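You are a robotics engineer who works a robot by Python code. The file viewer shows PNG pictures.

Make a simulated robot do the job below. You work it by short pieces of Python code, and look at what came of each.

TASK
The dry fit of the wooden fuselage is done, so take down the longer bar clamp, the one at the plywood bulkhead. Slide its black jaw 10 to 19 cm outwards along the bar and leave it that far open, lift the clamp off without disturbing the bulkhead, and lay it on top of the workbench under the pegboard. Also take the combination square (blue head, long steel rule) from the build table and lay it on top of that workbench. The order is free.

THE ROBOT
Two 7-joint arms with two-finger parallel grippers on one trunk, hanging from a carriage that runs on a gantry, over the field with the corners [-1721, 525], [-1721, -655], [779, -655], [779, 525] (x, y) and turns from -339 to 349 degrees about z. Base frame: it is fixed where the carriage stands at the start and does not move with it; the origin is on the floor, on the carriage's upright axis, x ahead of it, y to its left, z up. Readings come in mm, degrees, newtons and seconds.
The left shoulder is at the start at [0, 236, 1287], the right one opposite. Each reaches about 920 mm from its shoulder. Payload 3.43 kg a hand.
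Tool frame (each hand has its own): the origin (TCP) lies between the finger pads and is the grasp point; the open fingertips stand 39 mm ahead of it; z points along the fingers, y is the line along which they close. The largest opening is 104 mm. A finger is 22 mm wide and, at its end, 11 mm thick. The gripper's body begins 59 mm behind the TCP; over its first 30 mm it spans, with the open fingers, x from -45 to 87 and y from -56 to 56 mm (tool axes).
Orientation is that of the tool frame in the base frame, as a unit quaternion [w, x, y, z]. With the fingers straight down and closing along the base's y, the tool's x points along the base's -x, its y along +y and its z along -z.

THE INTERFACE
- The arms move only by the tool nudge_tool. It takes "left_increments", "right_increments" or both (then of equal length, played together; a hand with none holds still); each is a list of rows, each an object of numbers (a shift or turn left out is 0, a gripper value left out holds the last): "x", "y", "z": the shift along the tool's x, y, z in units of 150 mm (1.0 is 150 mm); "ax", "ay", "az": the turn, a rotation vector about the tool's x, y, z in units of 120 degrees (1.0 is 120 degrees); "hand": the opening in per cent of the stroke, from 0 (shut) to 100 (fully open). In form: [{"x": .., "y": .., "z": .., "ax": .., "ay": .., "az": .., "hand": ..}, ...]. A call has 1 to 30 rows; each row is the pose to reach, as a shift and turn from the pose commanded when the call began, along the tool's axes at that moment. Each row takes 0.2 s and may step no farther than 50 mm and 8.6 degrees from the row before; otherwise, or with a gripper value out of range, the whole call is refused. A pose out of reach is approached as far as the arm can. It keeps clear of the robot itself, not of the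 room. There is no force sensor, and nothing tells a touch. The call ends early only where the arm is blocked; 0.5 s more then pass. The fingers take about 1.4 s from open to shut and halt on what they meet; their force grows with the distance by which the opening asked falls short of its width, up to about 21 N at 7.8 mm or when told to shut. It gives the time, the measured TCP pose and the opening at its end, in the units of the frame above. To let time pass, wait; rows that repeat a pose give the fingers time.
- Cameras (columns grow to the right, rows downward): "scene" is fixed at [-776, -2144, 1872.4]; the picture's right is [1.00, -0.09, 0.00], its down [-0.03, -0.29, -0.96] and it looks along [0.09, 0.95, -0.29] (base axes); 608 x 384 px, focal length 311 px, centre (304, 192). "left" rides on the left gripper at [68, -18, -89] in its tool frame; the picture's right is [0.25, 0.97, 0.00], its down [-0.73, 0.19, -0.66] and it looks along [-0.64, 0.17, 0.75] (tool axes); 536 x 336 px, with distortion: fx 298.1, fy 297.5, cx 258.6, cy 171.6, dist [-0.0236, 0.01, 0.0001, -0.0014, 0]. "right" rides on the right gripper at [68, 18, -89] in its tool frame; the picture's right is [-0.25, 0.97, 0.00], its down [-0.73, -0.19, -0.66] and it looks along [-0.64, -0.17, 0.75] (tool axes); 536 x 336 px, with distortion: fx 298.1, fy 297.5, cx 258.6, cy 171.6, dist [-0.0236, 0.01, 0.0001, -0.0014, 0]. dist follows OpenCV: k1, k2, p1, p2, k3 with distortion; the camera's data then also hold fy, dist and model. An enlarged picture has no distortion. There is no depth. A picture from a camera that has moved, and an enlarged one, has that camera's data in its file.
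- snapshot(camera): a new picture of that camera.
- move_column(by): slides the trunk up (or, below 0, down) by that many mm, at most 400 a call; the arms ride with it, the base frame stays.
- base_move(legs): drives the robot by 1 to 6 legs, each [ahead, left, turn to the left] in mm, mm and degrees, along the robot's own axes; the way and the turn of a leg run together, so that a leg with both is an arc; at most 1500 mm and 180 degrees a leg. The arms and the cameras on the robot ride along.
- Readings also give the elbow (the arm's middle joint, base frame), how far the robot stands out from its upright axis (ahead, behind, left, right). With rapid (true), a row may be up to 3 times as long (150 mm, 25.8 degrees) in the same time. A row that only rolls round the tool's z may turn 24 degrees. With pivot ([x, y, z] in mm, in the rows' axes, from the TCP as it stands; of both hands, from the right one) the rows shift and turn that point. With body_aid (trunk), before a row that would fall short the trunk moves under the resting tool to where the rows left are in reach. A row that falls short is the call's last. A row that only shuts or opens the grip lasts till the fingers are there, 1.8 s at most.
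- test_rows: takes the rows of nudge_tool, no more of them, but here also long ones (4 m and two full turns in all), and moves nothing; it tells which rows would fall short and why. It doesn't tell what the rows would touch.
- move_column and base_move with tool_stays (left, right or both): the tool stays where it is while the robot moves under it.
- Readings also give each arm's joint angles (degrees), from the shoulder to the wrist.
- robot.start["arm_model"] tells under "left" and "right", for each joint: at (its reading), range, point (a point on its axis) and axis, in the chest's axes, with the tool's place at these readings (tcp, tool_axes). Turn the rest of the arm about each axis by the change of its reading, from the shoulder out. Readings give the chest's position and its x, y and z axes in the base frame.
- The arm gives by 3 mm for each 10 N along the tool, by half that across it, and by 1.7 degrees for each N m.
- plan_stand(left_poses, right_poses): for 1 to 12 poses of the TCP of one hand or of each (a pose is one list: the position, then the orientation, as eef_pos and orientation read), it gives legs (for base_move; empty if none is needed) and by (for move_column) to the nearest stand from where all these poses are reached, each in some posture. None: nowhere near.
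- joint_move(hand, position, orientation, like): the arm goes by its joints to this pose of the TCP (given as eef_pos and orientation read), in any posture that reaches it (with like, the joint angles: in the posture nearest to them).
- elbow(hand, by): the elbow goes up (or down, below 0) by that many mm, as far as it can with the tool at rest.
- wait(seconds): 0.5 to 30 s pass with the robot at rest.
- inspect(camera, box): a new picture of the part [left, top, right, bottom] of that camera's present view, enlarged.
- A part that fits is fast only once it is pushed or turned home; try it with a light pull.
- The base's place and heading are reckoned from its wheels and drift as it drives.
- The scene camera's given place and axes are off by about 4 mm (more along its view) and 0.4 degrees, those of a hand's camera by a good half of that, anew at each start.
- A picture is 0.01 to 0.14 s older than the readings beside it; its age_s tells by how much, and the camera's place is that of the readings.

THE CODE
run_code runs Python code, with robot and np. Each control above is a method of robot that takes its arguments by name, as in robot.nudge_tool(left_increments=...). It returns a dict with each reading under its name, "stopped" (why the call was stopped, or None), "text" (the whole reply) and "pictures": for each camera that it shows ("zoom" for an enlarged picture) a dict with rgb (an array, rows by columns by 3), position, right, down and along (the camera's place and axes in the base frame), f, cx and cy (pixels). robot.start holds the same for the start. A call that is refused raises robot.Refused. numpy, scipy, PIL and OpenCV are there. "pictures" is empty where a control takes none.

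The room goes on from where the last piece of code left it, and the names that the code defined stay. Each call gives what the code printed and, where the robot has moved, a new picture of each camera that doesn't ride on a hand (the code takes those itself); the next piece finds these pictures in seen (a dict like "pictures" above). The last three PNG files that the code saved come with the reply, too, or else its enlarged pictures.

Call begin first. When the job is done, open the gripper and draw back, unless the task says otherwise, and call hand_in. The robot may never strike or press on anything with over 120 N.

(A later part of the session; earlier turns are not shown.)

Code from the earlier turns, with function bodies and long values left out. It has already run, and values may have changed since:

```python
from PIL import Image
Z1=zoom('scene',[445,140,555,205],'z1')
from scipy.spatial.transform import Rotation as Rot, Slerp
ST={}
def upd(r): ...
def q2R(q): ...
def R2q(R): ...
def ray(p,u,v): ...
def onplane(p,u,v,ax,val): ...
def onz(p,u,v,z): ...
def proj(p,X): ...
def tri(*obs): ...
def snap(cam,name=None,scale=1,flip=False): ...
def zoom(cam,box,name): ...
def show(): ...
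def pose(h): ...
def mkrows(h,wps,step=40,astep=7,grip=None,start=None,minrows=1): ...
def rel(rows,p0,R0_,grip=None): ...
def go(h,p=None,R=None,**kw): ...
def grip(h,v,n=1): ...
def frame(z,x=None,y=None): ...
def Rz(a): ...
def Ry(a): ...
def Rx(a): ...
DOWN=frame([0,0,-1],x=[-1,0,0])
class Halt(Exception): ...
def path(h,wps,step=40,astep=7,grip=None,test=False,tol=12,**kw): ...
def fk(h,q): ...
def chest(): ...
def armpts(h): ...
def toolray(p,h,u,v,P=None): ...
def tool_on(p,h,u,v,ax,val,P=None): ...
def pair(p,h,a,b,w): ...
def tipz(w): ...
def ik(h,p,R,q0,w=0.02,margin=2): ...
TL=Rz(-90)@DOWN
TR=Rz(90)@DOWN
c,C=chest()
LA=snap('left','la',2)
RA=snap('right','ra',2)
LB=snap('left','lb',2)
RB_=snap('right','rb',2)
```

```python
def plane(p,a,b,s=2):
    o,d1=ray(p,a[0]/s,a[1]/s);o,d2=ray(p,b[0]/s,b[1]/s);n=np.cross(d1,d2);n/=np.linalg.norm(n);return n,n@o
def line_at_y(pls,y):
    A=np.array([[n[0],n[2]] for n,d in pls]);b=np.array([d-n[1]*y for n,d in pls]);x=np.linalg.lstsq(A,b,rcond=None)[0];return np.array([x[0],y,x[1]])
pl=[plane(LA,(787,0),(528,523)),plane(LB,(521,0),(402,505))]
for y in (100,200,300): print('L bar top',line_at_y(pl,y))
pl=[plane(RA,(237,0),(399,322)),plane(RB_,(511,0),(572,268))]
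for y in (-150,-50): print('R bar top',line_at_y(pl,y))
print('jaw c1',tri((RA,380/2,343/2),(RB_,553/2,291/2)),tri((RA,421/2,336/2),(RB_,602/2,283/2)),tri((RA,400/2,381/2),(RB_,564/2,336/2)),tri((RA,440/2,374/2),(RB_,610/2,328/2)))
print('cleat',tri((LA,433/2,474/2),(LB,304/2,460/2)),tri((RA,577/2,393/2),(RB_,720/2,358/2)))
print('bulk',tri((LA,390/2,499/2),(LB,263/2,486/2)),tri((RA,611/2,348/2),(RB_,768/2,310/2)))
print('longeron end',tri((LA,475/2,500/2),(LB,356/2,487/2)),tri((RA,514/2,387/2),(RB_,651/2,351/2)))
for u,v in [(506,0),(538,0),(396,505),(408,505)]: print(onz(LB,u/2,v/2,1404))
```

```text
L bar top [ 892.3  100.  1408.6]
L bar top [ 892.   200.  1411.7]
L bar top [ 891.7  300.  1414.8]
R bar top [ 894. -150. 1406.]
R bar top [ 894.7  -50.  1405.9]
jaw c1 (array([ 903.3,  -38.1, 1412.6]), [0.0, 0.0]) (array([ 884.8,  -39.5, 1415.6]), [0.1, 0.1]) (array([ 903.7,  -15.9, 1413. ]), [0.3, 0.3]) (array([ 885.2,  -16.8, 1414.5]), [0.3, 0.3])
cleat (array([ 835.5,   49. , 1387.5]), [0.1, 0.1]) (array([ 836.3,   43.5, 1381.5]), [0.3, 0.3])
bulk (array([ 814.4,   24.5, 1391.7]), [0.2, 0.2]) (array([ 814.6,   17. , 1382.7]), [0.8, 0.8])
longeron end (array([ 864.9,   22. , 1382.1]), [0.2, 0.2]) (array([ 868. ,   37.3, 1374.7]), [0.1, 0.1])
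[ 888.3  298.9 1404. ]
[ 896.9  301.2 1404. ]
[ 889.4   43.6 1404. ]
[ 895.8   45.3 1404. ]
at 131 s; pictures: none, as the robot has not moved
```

```python
def both(wl,wr,step=30,astep=6,gl=None,gr=None,tol=12,test=False,n=None,hold=0,**kw):
    """one straight segment for each hand, played together"""
    (pl0,Rl0),(pr0,Rr0)=pose('left'),pose('right')
    segs=[]
    for (p,R),p0,R0_ in ((wl,pl0,Rl0),(wr,pr0,Rr0)):
        p=p0 if p is None else np.array(p,float);R=R0_ if R is None else R
        segs.append((p0,R0_,p,Rot.from_matrix(R0_.T@R).as_rotvec()))
    if n is None: n=max(1,int(np.ceil(max(max(np.linalg.norm(s[2]-s[0])/step,np.degrees(np.linalg.norm(s[3]))/astep) for s in segs))))
    assert n+hold<=30
    rows=[[(s[0]+(s[2]-s[0])*min(i,n)/n,s[1]@Rot.from_rotvec(s[3]*min(i,n)/n).as_matrix()) for i in range(1,n+1+hold)] for s in segs]
    a=dict(left_increments=rel(rows[0],pl0,Rl0,gl),right_increments=rel(rows[1],pr0,Rr0,gr))
    if test: print(robot.test_rows(**a)['text']);return
    r=upd(robot.nudge_tool(**a,**kw))
    e=max(np.linalg.norm(pose('left')[0]-segs[0][2]),np.linalg.norm(pose('right')[0]-segs[1][2]))
    if r['stopped'] or e>tol or 'out of reach' in r['text']:
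        print('STOP',r['stopped'],'err',round(e,1),[l for l in r['text'].split('\n') if 'reach' in l or 'block' in l]); show(); raise Halt()
    return r
both(([892.5,200,1504],TL),([894.5,-27.5,1504],TR),gl=36,gr=50,hold=3)
upd(robot.move_column(by=-55));show()
LC=snap('left','lc',2);RC=snap('right','rc',2)
for h,P_,pts in (('left',LC,[[893,200,1406],[893,150,1406],[893,230,1406]]),('right',RC,[[885,-39,1413],[904,-39,1413],[885,-16,1413],[904,-16,1413]])):
    print(h,[proj(P_,x)*2 for x in pts])
```

```text
left [892.6, 205.0, 1449.4] x [-0.0, 1.0, 0.0] y [1.0, 0.0, -0.0] z [-0.0, 0.0, -1.0] w 37.2 j [-8.8, 51.9, 50.8, 14.3, 108.8, 160.7, 27.9] el [543.9, 257.3, 1524.9]
right [894.9, -26.0, 1447.8] x [0.0, -1.0, 0.0] y [-1.0, -0.0, 0.0] z [0.0, -0.0, -1.0] w 52.5 j [-13.2, 55.9, 46.2, 13.6, 113.2, 155.7, 36.2] el [548.3, -106.7, 1535.3]
base [267.4, 61.3, -0.1] chest [271.7, 66.4, 1553.9] trunk [-564.0, 76.0] out [686.0, 94.0, 317.0, 321.0] t 133.7 stopped None
left [array([522.1, 218.3]), array([478.7, 360.7]), array([558.1, 100. ])]
right [array([539.4, 168.1]), array([457.3, 188.1]), array([561. , 254.1]), array([486.4, 270.4])]
at 134 s; pictures: scene, lc.png, rc.png
```

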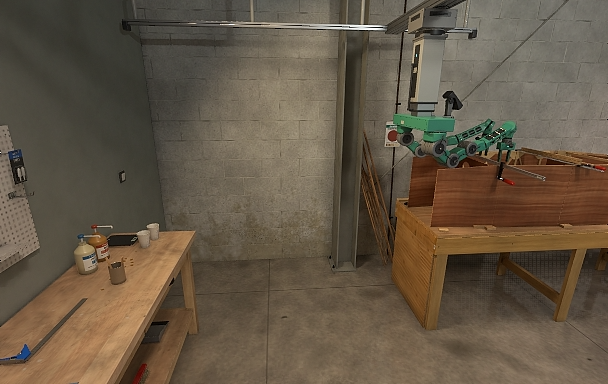

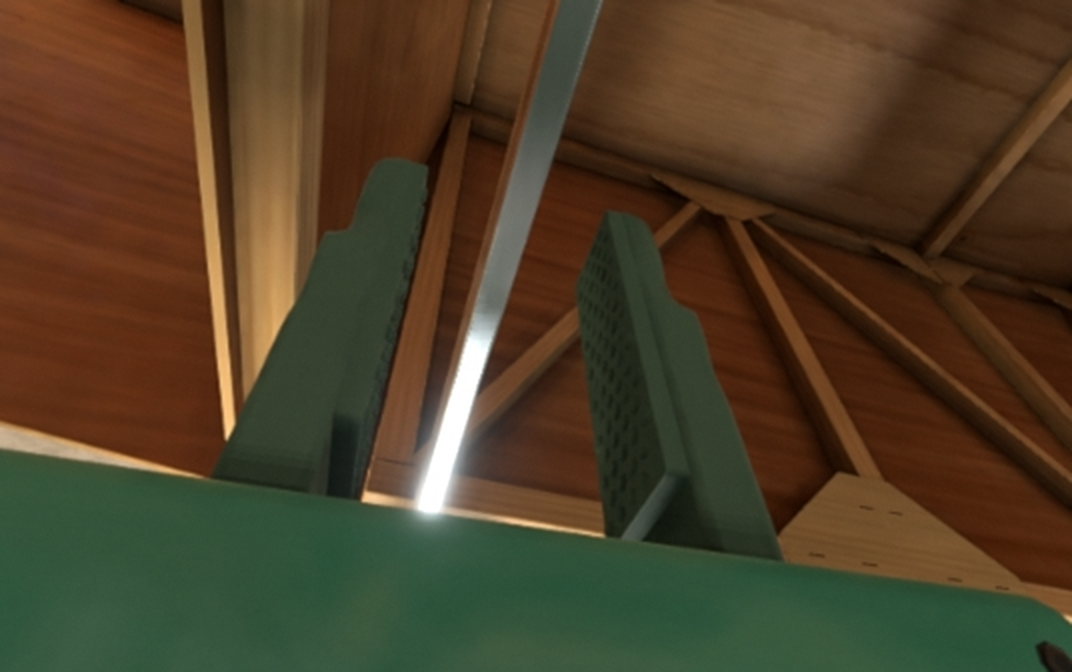

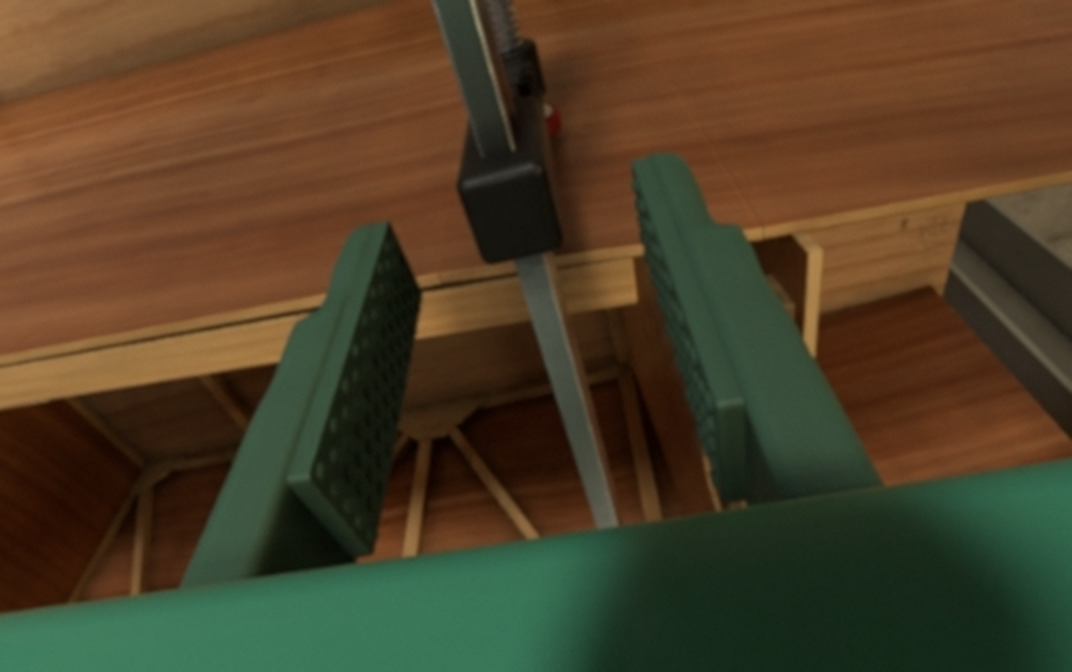

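```python
print(pair(RC,'right',(388,222),(632,163),52.5))
P,R=pose('right')
for u,v in [(459,185),(543,165),(484,263),(563,248)]: print(R.T@(onz(RC,u/2,v/2,1413)-P))
upd(robot.move_column(by=-25))
both(([892.5,203,1393],TL),([894.5,-27.5,1399],TR),step=12);show()
LD=snap('left','ld',2);RD=snap('right','rd',2)
```

```text
(array([ 14. , -23.5,  24.2]), array([14.1, 29. , 24.2]))
[13.6 -8.5 34.8]
[13.5 10.8 34.8]
[-7.8 -9.1 34.8]
[-8.5 10.7 34.8]
left [891.7, 203.5, 1392.2] x [0.01, 1.0, 0.0] y [1.0, -0.01, 0.01] z [0.01, -0.0, -1.0] w 37.2 j [-8.9, 45.9, 51.0, 19.5, 112.5, 156.6, 31.2] el [541.0, 256.8, 1474.8]
right [895.3, -27.0, 1398.6] x [0.0, -1.0, 0.0] y [-1.0, -0.0, 0.0] z [0.0, -0.0, -1.0] w 52.5 j [-13.1, 51.5, 45.8, 17.8, 114.7, 154.0, 37.6] el [547.9, -108.6, 1486.3]
base [267.4, 61.3, -0.1] chest [271.4, 65.2, 1529.8] trunk [-539.0, 101.0] out [686.0, 94.0, 317.0, 321.0] t 135.8 stopped None
at 136 s; pictures: scene, ld.png, rd.png
```

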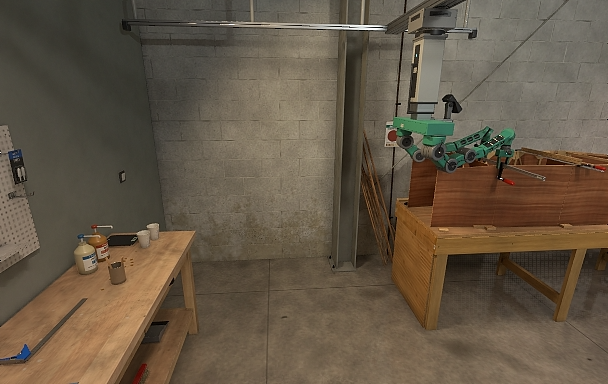

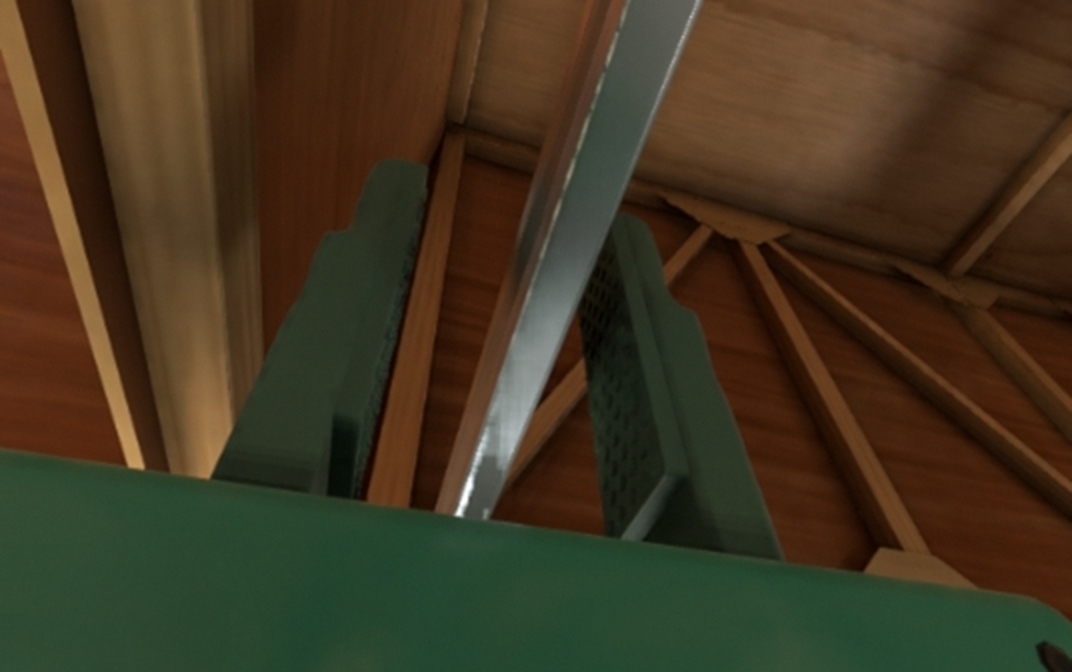

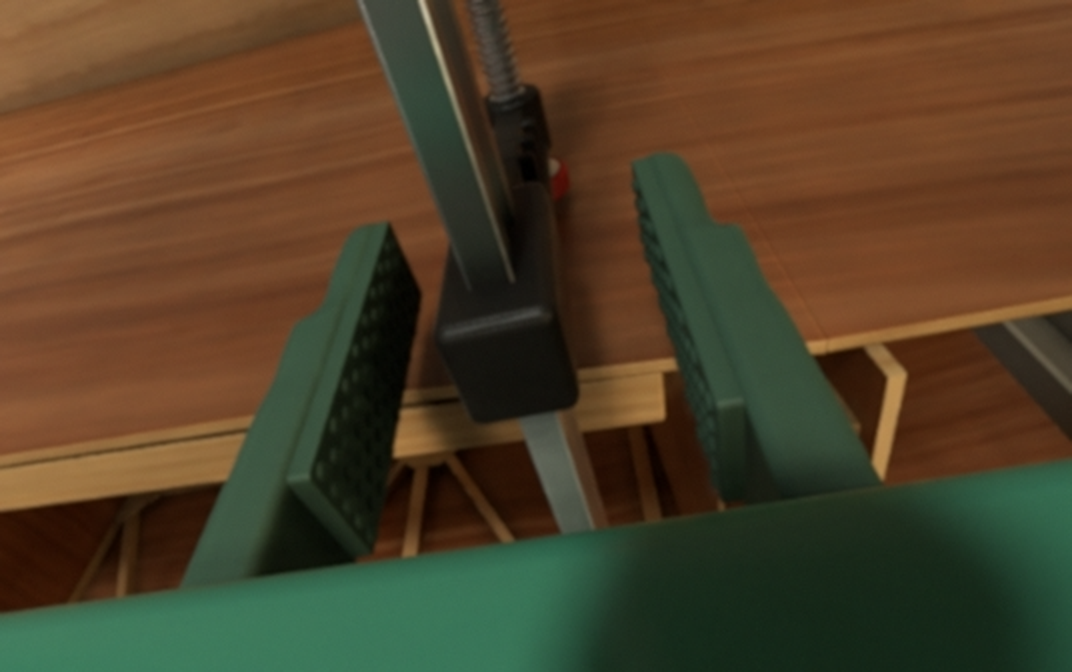

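```python
e1=line_at_y([plane(LC,(560,0),(419,510)),plane(LD,(627,0),(454,516))],203)
e2=line_at_y([plane(LC,(603,0),(440,512)),plane(LD,(702,0),(490,519))],203)
P,R=pose('left');print(e1,e2,R.T@(e1-P),R.T@(e2-P))
P,R=pose('right')
for a,b in [((459,185),(435,335)),((543,165),(553,307)),((484,263),(474,423)),((563,248),(579,402))]:
    X,e=tri((RC,a[0]/2,a[1]/2),(RD,b[0]/2,b[1]/2));print(X,e,R.T@(X-P))
SC0=zoom('scene',[440,135,560,211],'sc0')
```

```text
[ 885.1  203.  1428.9] [ 893.1  203.  1421.8] [ -0.5  -6.3 -36.7] [ -0.5   1.5 -29.6]
[ 901.2  -44.1 1423. ] [0.1, 0.1] [ 17.1  -5.9 -24.4]
[ 883.9  -42.9 1420.6] [0.3, 0.3] [ 15.9  11.5 -22. ]
[ 901.8  -24.1 1422.5] [0.0, 0.0] [ -2.9  -6.5 -23.9]
[ 884.   -21.9 1420. ] [0.3, 0.3] [ -5.1  11.3 -21.4]
at 136 s; pictures: sc0.png
```

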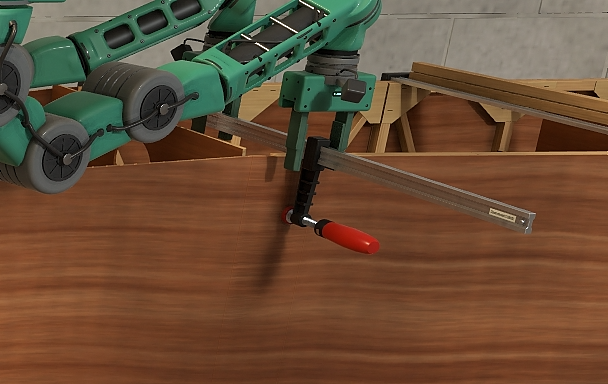

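```python
grip('left',0);print(ST['left_width'],ST['left_eef_pos'])
grip('right',0);show()
LE=snap('left','le',2);RE=snap('right','re',2)
SC1=zoom('scene',[440,135,560,211],'sc1')
```

```text
8.3 [893.0, 202.4, 1392.2]
left [891.8, 203.0, 1390.9] x [-0.0, 1.0, -0.0] y [1.0, 0.0, 0.0] z [0.0, 0.0, -1.0] w 8.0 j [-8.9, 45.9, 50.8, 19.5, 112.3, 156.8, 31.6] el [543.7, 261.7, 1473.9]
right [895.2, -27.3, 1398.6] x [0.0, -1.0, 0.0] y [-1.0, -0.0, -0.0] z [0.0, 0.0, -1.0] w 21.0 j [-13.1, 51.4, 45.9, 17.8, 114.7, 153.9, 37.4] el [547.9, -108.6, 1486.3]
base [267.3, 61.3, -0.1] chest [271.2, 65.2, 1529.7] trunk [-539.0, 101.0] out [686.0, 94.0, 317.0, 321.0] t 138.2 stopped None
at 138 s; pictures: scene, le.png, re.png, sc1.png
```

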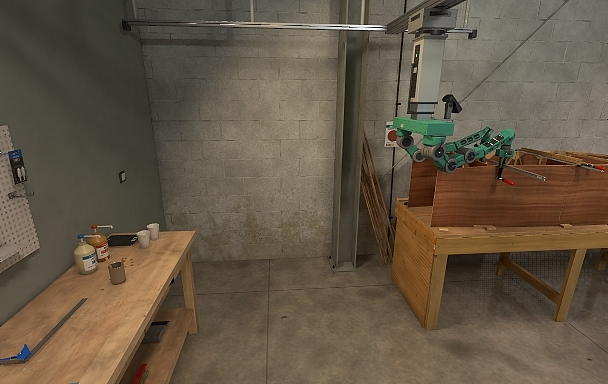

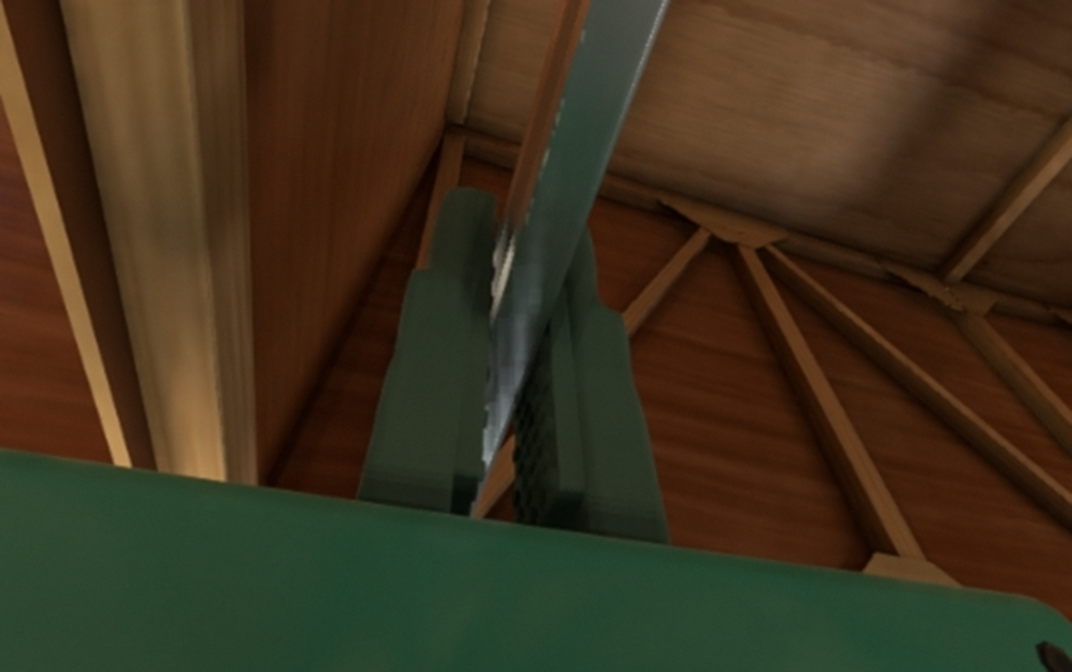

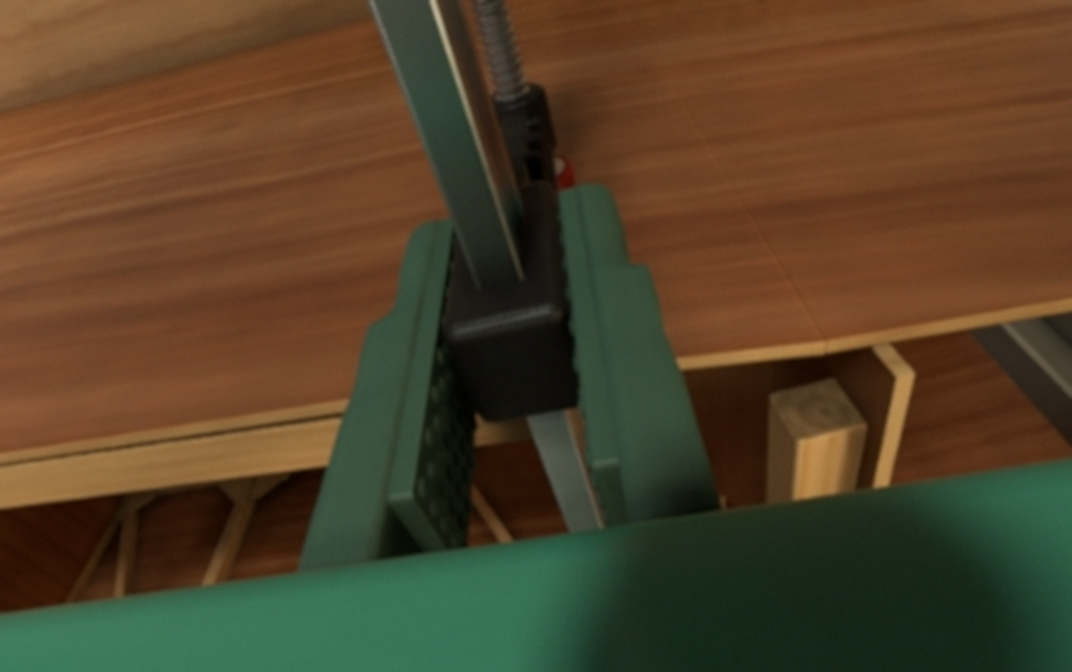

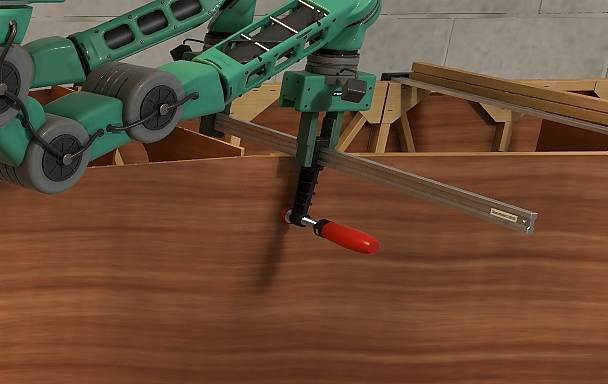

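```python
J0=pose('right')[0].copy()
upd(robot.nudge_tool(right_increments=[{'x':d/150} for d in (2,4,6,8,10,12,12)]));show()
RF=snap('right','rf',2)
SC2=zoom('scene',[440,135,560,211],'sc2')
```

```text
left [891.5, 202.7, 1390.9] x [-0.0, 1.0, -0.0] y [1.0, 0.0, 0.0] z [0.0, 0.0, -1.0] w 8.0 j [-8.9, 45.9, 50.8, 19.5, 112.3, 156.8, 31.6] el [543.7, 261.7, 1473.9]
right [892.2, -37.3, 1398.1] x [0.0, -1.0, 0.0] y [-1.0, -0.0, -0.0] z [0.0, 0.0, -1.0] w 20.7 j [-12.2, 50.3, 47.5, 17.5, 114.3, 154.4, 36.2] el [545.4, -111.8, 1486.3]
base [267.3, 61.3, -0.1] chest [271.0, 65.5, 1529.8] trunk [-539.0, 101.0] out [685.0, 94.0, 317.0, 320.0] t 139.8 stopped None
at 140 s; pictures: scene, rf.png, sc2.png
```

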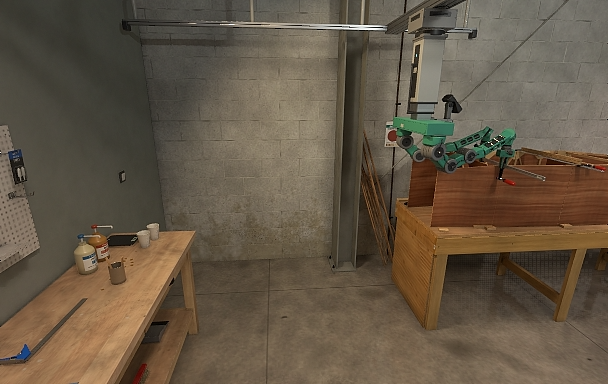

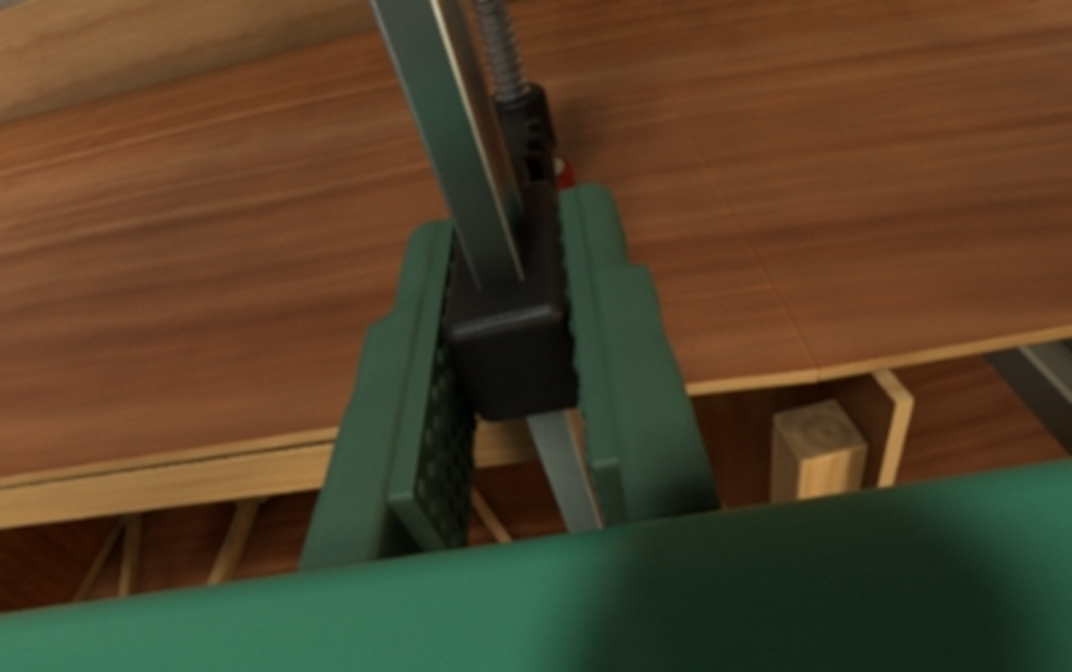

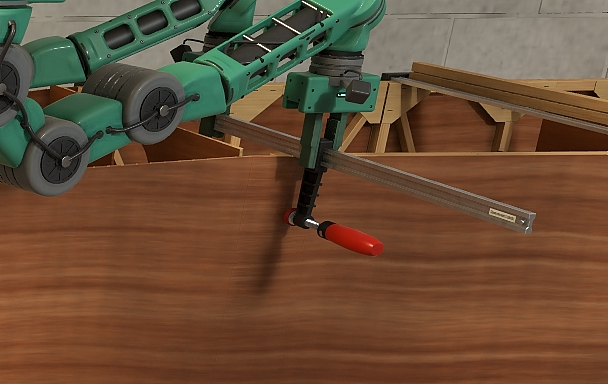

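```python
n=16
upd(robot.nudge_tool(right_increments=[{'x':135*i/n/150,'z':2*i/n/150,'y':-1.0*i/n/150} for i in list(range(1,n+1))+[n]]));show()
print('slid',pose('right')[0]-J0)
RG=snap('right','rg',2);LG=snap('left','lg',2)
SC3=zoom('scene',[440,135,560,211],'sc3')
```

```text
left [891.6, 202.7, 1390.9] x [-0.0, 1.0, 0.0] y [1.0, 0.0, 0.0] z [0.0, 0.0, -1.0] w 8.0 j [-8.9, 45.9, 50.8, 19.4, 112.3, 156.8, 31.5] el [543.7, 259.0, 1472.8]
right [894.1, -170.4, 1396.2] x [0.0, -1.0, 0.0] y [-1.0, -0.0, 0.0] z [0.0, -0.0, -1.0] w 20.7 j [0.0, 45.2, 55.3, 15.0, 113.8, 155.1, 23.3] el [536.2, -170.8, 1483.1]
base [267.4, 61.3, 0.0] chest [271.2, 65.6, 1529.7] trunk [-539.0, 101.0] out [683.0, 94.0, 317.0, 332.0] t 143.4 stopped None
slid [  -1.1 -143.1   -2.4]
at 143 s; pictures: scene, rg.png, lg.png, sc3.png
```

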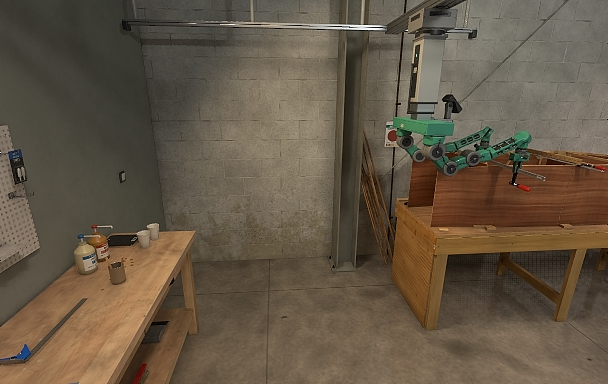

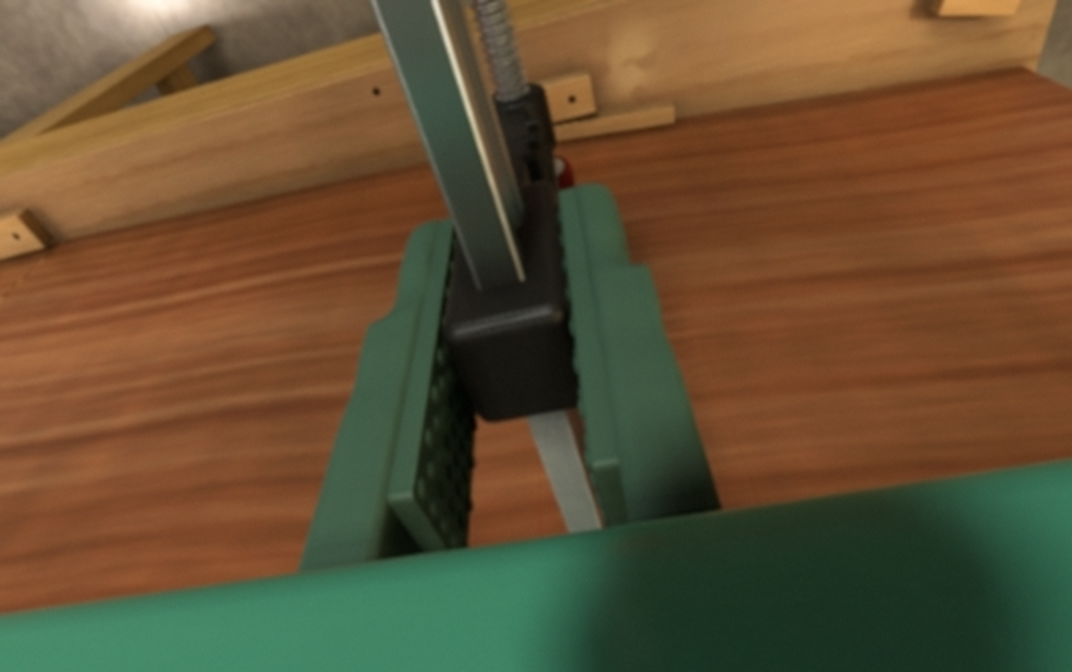

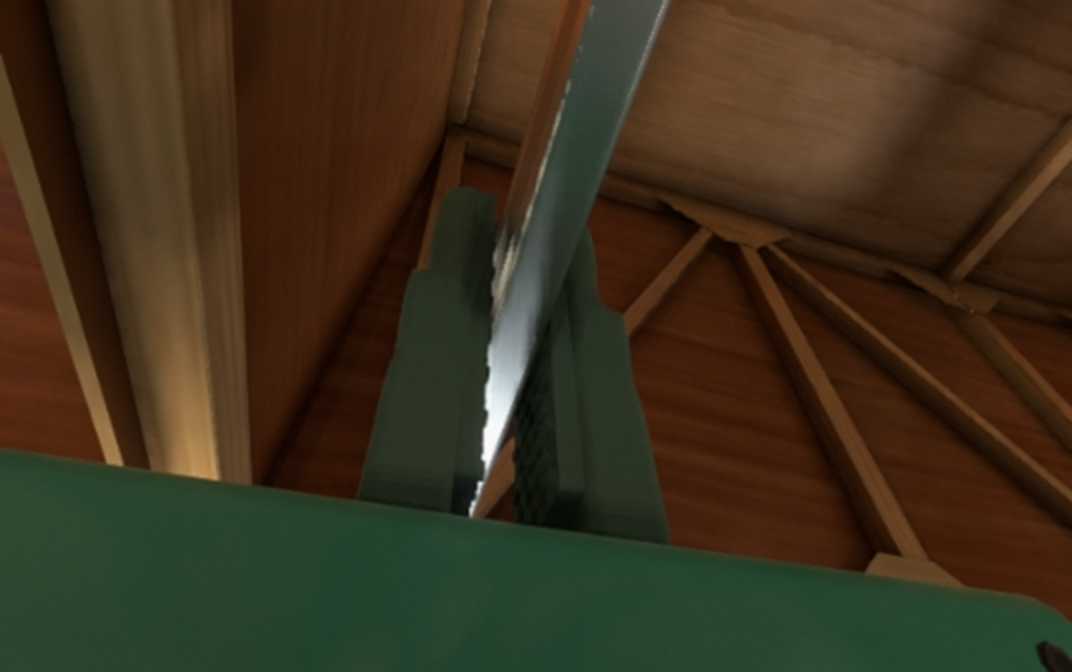

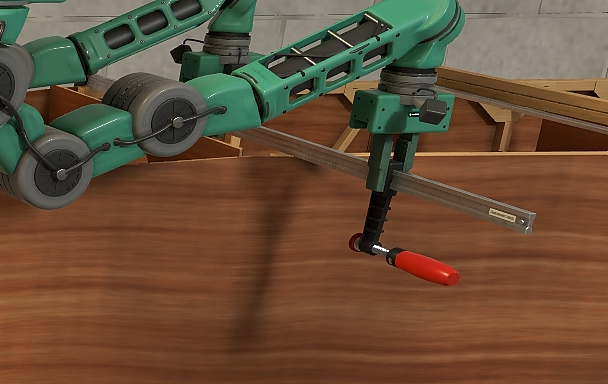

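```python
upd(robot.wait(seconds=4))
LH=snap('left','lh',2)
def edge(P_,row):
    g=P_['rgb'][row,:150].astype(float).sum(1); d=np.diff(g); i=np.argsort(-np.abs(d))[:6]; return sorted([(int(k),int(d[k])) for k in i])
for nm,P_ in (('LD',LD),('LE',LE),('LG',LG),('LH',LH)): print(nm,P_['position'],np.round(P_['along']*100,1),edge(P_,200))
ims=[P_['rgb'][:, :260] for P_ in (LD,LE,LG,LH)]
Image.fromarray(np.hstack(ims)).save('cmp.png')
Zb=zoom('scene',[445,140,555,205],'zb')
```

```text
LD [ 874.2  270.7 1481.6] [ 16.6 -63.5 -75.4] [(52, 63), (53, 150), (62, -158), (63, -76), (77, 49), (114, -72)]
LE [ 872.2  272.2 1481. ] [ 17.1 -63.5 -75.4] [(46, 128), (47, 98), (55, -124), (56, -111), (71, 53), (108, -59)]
LG [ 873.5  270.9 1479.2] [ 16.8 -63.5 -75.4] [(42, 92), (43, 51), (51, -114), (52, -58), (104, -54), (123, -48)]
LH [ 873.5  270.9 1479.2] [ 16.8 -63.5 -75.4] [(42, 85), (43, 66), (51, -119), (52, -74), (104, -59), (123, -62)]
at 147 s; pictures: scene, lh.png, cmp.png, zb.png
```

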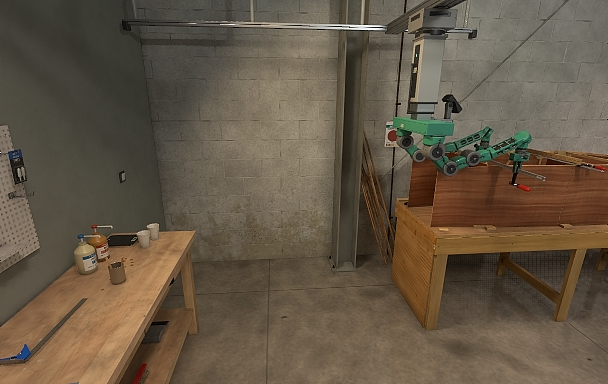

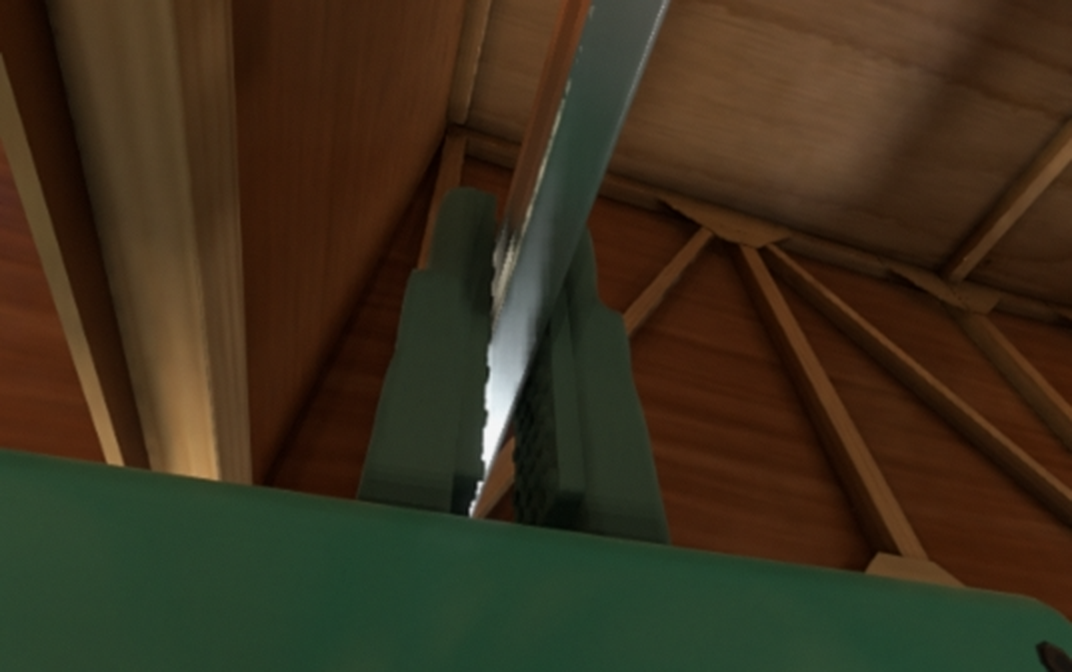

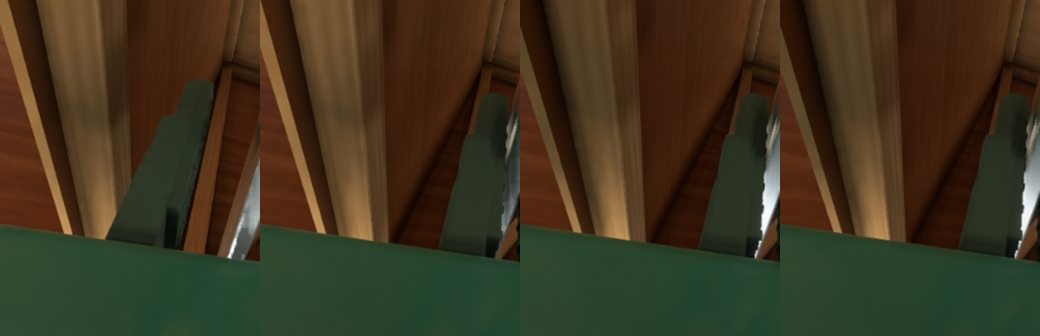

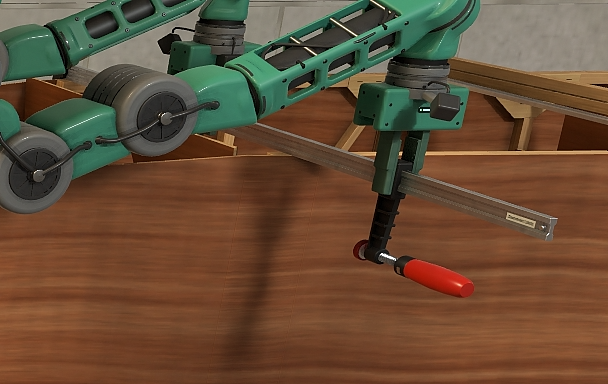

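```python
for nm,P_,b,l in (('RA',RA,(611,348),(514,387)),('RB',RB_,(771,311),(651,351)),('RC',RC,(815,238),(636,302)),('RD',RD,(895,355),(665,420))):
    print(nm,onz(P_,b[0]/2,b[1]/2,1383),onz(P_,l[0]/2,l[1]/2,1378))
for nm,P_,b,l in (('RD',RD,(905,372),(820,343)),('RE',RE,(913,374),(826,345)),('RF',RF,(912,400),(819,372))):
    print(nm,onz(P_,b[0]/2,b[1]/2,1385),onz(P_,l[0]/2,l[1]/2,1378))
a=np.hstack([Z1['rgb'][120:180,190:290],Zb['rgb'][120:180,190:290]])
b=np.hstack([SC0['rgb'][120:180,200:300],SC3['rgb'][120:180,200:300]])
Image.fromarray(np.vstack([a,b])).resize((1200,720),Image.LANCZOS).save('cmp.png')
```

```text
RA [ 814.6   15.7 1383. ] [ 867.1   33.9 1378. ]
RB [ 813.1   18.7 1383. ] [ 868.2   34.4 1378. ]
RC [ 812.5   16.6 1383. ] [ 867.3   31.  1378. ]
RD [ 812.3   20.6 1383. ] [ 867.8   35.9 1378. ]
RD [ 810.2   25.  1385. ] [ 828.    17.1 1378. ]
RE [ 807.8   25.4 1385. ] [ 826.1   17.4 1378. ]
RF [ 805.8   25.2 1385. ] [ 826.3   16.8 1378. ]
at 147 s; pictures: cmp.png
```

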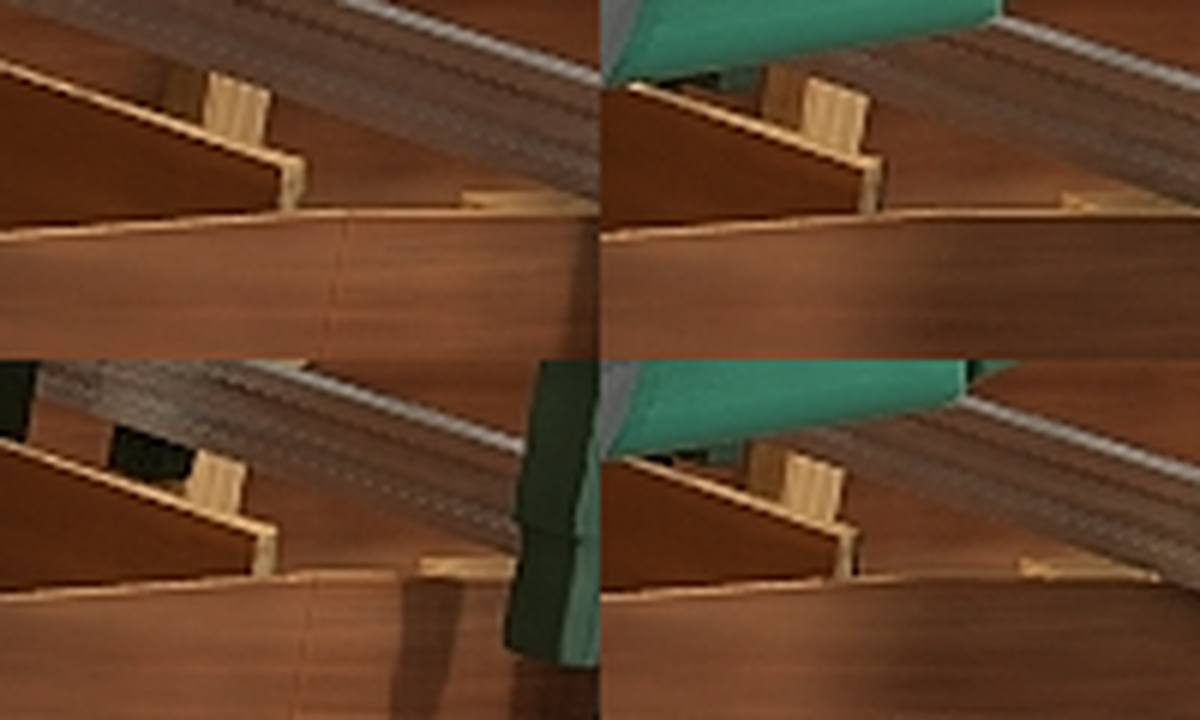

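```python
grip('right',50)
go('right',[894,-170,1465],TR,step=15);show()
SR=Ry(-90)@TR
wps=[([840,-140,1490],Ry(-25)@TR),([790,-100,1460],Ry(-55)@TR),([770,-80,1394],SR)]
path('right',wps+[([881,-80,1394],SR)],test=True)
LI=snap('left','li',1);print(edge(LI,200))
```

```text
left [891.5, 202.8, 1390.9] x [-0.0, 1.0, -0.0] y [1.0, 0.0, 0.0] z [0.0, -0.0, -1.0] w 8.0 j [-8.9, 46.0, 50.8, 19.4, 112.3, 156.8, 31.5] el [543.7, 259.0, 1472.8]
right [893.3, -172.5, 1464.3] x [0.0, -1.0, 0.0] y [-1.0, -0.0, 0.0] z [0.0, -0.0, -1.0] w 51.7 j [0.0, 57.7, 55.4, 4.1, 108.8, 160.6, 18.4] el [538.6, -172.9, 1540.4]
base [267.3, 61.3, -0.1] chest [271.0, 65.2, 1529.7] trunk [-539.0, 101.0] out [682.0, 94.0, 317.0, 332.0] t 150.0 stopped None
17 rows: every row is in reach
[(42, 104), (43, 64), (51, -124), (52, -76), (67, 49), (104, -62)]
at 150 s; pictures: scene, li.png
```

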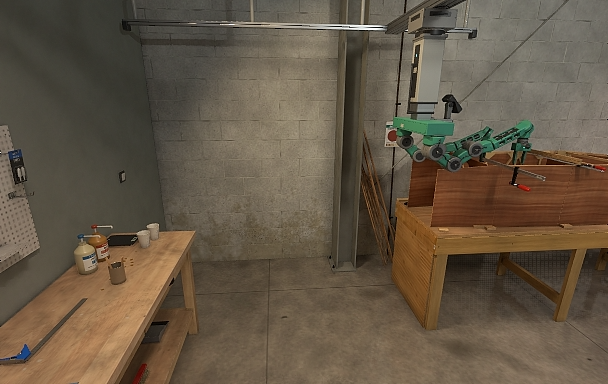

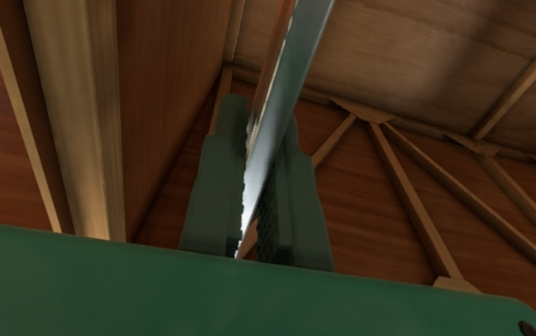

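```python
path('right',[([840,-150,1490],Ry(-25)@TR),([800,-115,1460],Ry(-55)@TR)],astep=6,grip=62)
print(armpts('right'))
path('right',[([790,-95,1394],SR)],astep=5,step=20);show();print(armpts('right'))
RH=snap('right','rh',2)
Zb=zoom('scene',[390,110,560,217],'zb')
```

```text
[[ 271.3 -170.3 1624.4]
 [ 271.3 -170.3 1521.6]
 [ 221.9 -178.1 1367.9]
 [ 373.3 -154.1 1304.4]
 [ 474.3 -138.  1378.5]
 [ 625.9 -113.8 1583.4]
 [ 683.3 -113.8 1543.4]
 [ 801.8 -113.7 1460.8]]
left [891.7, 202.8, 1391.0] x [-0.0, 1.0, -0.01] y [1.0, 0.0, 0.0] z [0.0, -0.01, -1.0] w 8.0 j [-8.8, 46.9, 51.2, 18.4, 112.1, 157.5, 31.0] el [543.6, 261.5, 1470.6]
right [790.6, -95.2, 1395.7] x [0.0, -1.0, -0.0] y [0.0, 0.0, -1.0] z [1.0, 0.0, 0.0] w 64.8 j [-13.9, -32.7, 40.9, 113.0, 144.7, 39.0, 101.4] el [243.8, -175.9, 1229.4]
base [267.4, 61.3, -0.1] chest [271.9, 65.6, 1521.6] trunk [-539.0, 101.0] out [682.0, 168.0, 317.0, 325.0] t 154.6 stopped None
[[ 271.3 -170.3 1624.4]
 [ 271.2 -170.3 1521.6]
 [ 186.4 -191.  1385.6]
 [ 244.7 -176.8 1230.9]
 [ 363.8 -147.7 1261.3]
 [ 576.6  -95.6 1393.8]
 [ 646.6  -95.5 1394. ]
 [ 791.   -95.2 1394.5]]
at 155 s; pictures: scene, rh.png, zb.png
```

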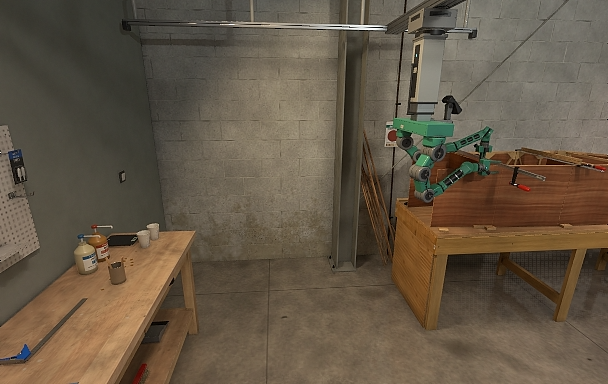

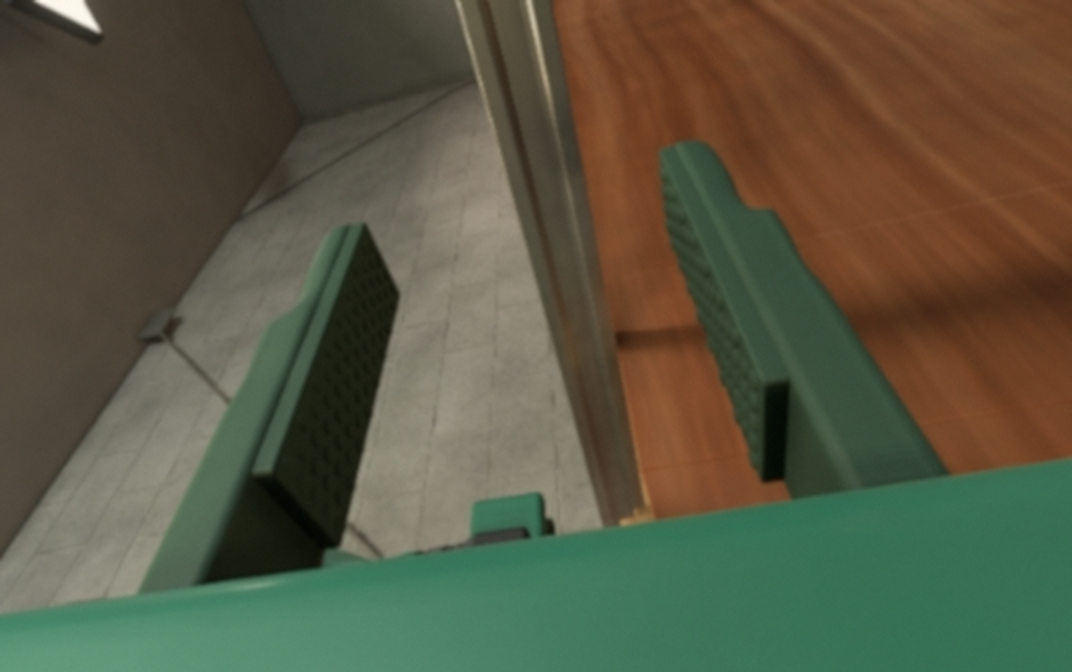

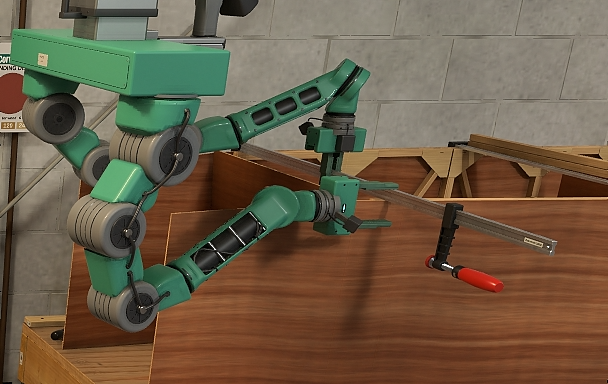

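```python
P,R=pose('right')
for u,v in [(456,0),(551,0),(512,190),(592,200),(603,525),(642,505)]:
    X=onplane(RH,u/2,v/2,0,889.5);print(X,R.T@(X-P))
print(pair(RH,'right',(364,223),(661,152),64.8))
print('wall',onz(RH,617/2,340/2,1379),onz(RH,655/2,515/2,1379))
go('right',[850,-82,1393],SR,step=15);show()
RI=snap('right','ri',2)
```

```text
[ 889.5 -131.4 1403.5] [36.5 -7.6 98.8]
[ 889.5 -124.6 1377.8] [29.8 18.2 98.8]
[ 889.5  -71.3 1403.5] [-23.6  -7.5  99. ]
[ 889.5  -60.6 1377.6] [-34.2  18.4  98.9]
[ 889.5  144.1 1407.2] [-239.1  -11.    99.7]
[ 889.5  129.6 1383.1] [-224.5   13.1   99.5]
(array([ 12. , -31.1,  26.3]), array([11.9, 33.7, 26.3]))
wall [ 918.2   31.4 1379. ] [ -6920.8 -12470.    1379. ]
left [891.7, 202.8, 1391.0] x [-0.0, 1.0, -0.0] y [1.0, 0.0, 0.01] z [0.01, -0.0, -1.0] w 8.0 j [-8.8, 46.9, 51.2, 18.4, 112.0, 157.4, 30.9] el [543.6, 261.5, 1470.6]
right [849.0, -83.0, 1393.2] x [0.0, -1.0, -0.0] y [0.0, 0.0, -1.0] z [1.0, 0.0, 0.0] w 64.8 j [-13.5, -20.9, 40.7, 100.9, 145.1, 38.5, 101.5] el [304.0, -161.8, 1230.5]
base [267.3, 61.3, -0.1] chest [271.9, 65.7, 1521.6] trunk [-539.0, 101.0] out [682.0, 134.0, 317.0, 321.0] t 156.0 stopped None
at 156 s; pictures: scene, ri.png
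```

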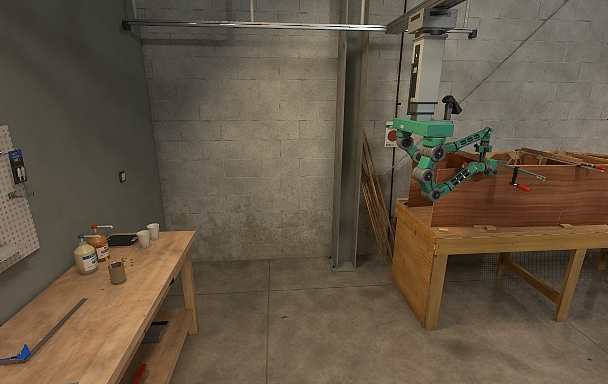

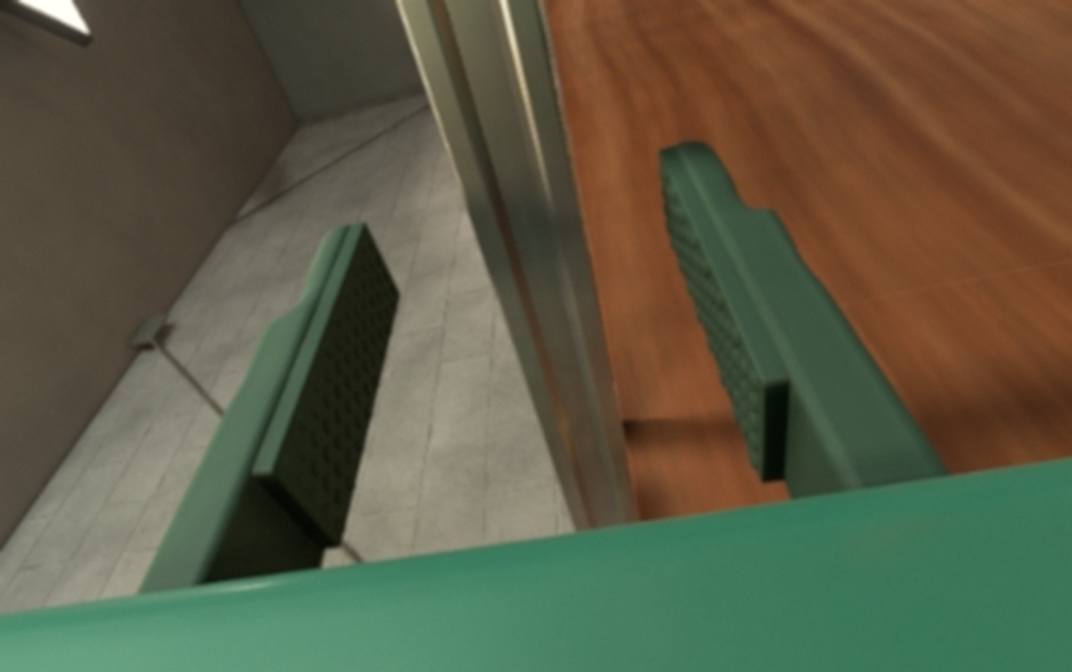

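```python
P,R=pose('right')
for x in (885,889.5,894):
  a=[onplane(RI,u/2,v/2,0,x) for u,v in [(396,0),(542,0),(472,225),(590,250)]]; b=[onplane(RH,u/2,v/2,0,x) for u,v in [(456,0),(551,0),(512,190),(592,200)]]
  print(x,[round(k[2],1) for k in a],[round(k[2],1) for k in b],[round((R.T@(k-P))[1],1) for k in a])
```

```text
885 [np.float64(1402.7), np.float64(1376.6), np.float64(1403.4), np.float64(1377.7)] [np.float64(1402.9), np.float64(1377.8), np.float64(1402.9), np.float64(1377.6)] [np.float64(-9.6), np.float64(16.5), np.float64(-10.2), np.float64(15.6)]
889.5 [np.float64(1403.7), np.float64(1376.7), np.float64(1404.5), np.float64(1377.9)] [np.float64(1403.5), np.float64(1377.8), np.float64(1403.5), np.float64(1377.6)] [np.float64(-10.6), np.float64(16.4), np.float64(-11.2), np.float64(15.5)]
894 [np.float64(1404.7), np.float64(1376.8), np.float64(1405.5), np.float64(1378.0)] [np.float64(1404.2), np.float64(1377.8), np.float64(1404.1), np.float64(1377.6)] [np.float64(-11.6), np.float64(16.4), np.float64(-12.2), np.float64(15.4)]
at 156 s; pictures: none, as the robot has not moved
```

```python
go('right',[880,-82,1392.5],SR,step=10,grip=45)
RJ=snap('right','rj',2)
grip('right',0);show()
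RK=snap('right','rk',2)
LJ=snap('left','lj',1);print(edge(LJ,200))
```

```text
left [891.8, 202.8, 1391.0] x [-0.0, 1.0, -0.0] y [1.0, 0.0, 0.01] z [0.01, -0.0, -1.0] w 8.0 j [-8.8, 46.9, 51.2, 18.4, 112.0, 157.4, 31.0] el [543.6, 261.5, 1470.6]
right [881.0, -82.8, 1391.7] x [-0.0, -1.0, -0.01] y [0.0, 0.01, -1.0] z [1.0, -0.0, -0.0] w 26.4 j [-12.7, -14.8, 40.1, 94.8, 146.0, 37.7, 101.5] el [329.3, -156.7, 1234.7]
base [267.4, 61.3, -0.1] chest [271.9, 65.7, 1521.6] trunk [-539.0, 101.0] out [682.0, 120.0, 317.0, 321.0] t 158.4 stopped None
[(41, 78), (42, 184), (51, -158), (66, 85), (67, 85), (105, -82)]
at 158 s; pictures: scene, rj.png, rk.png, lj.png
```

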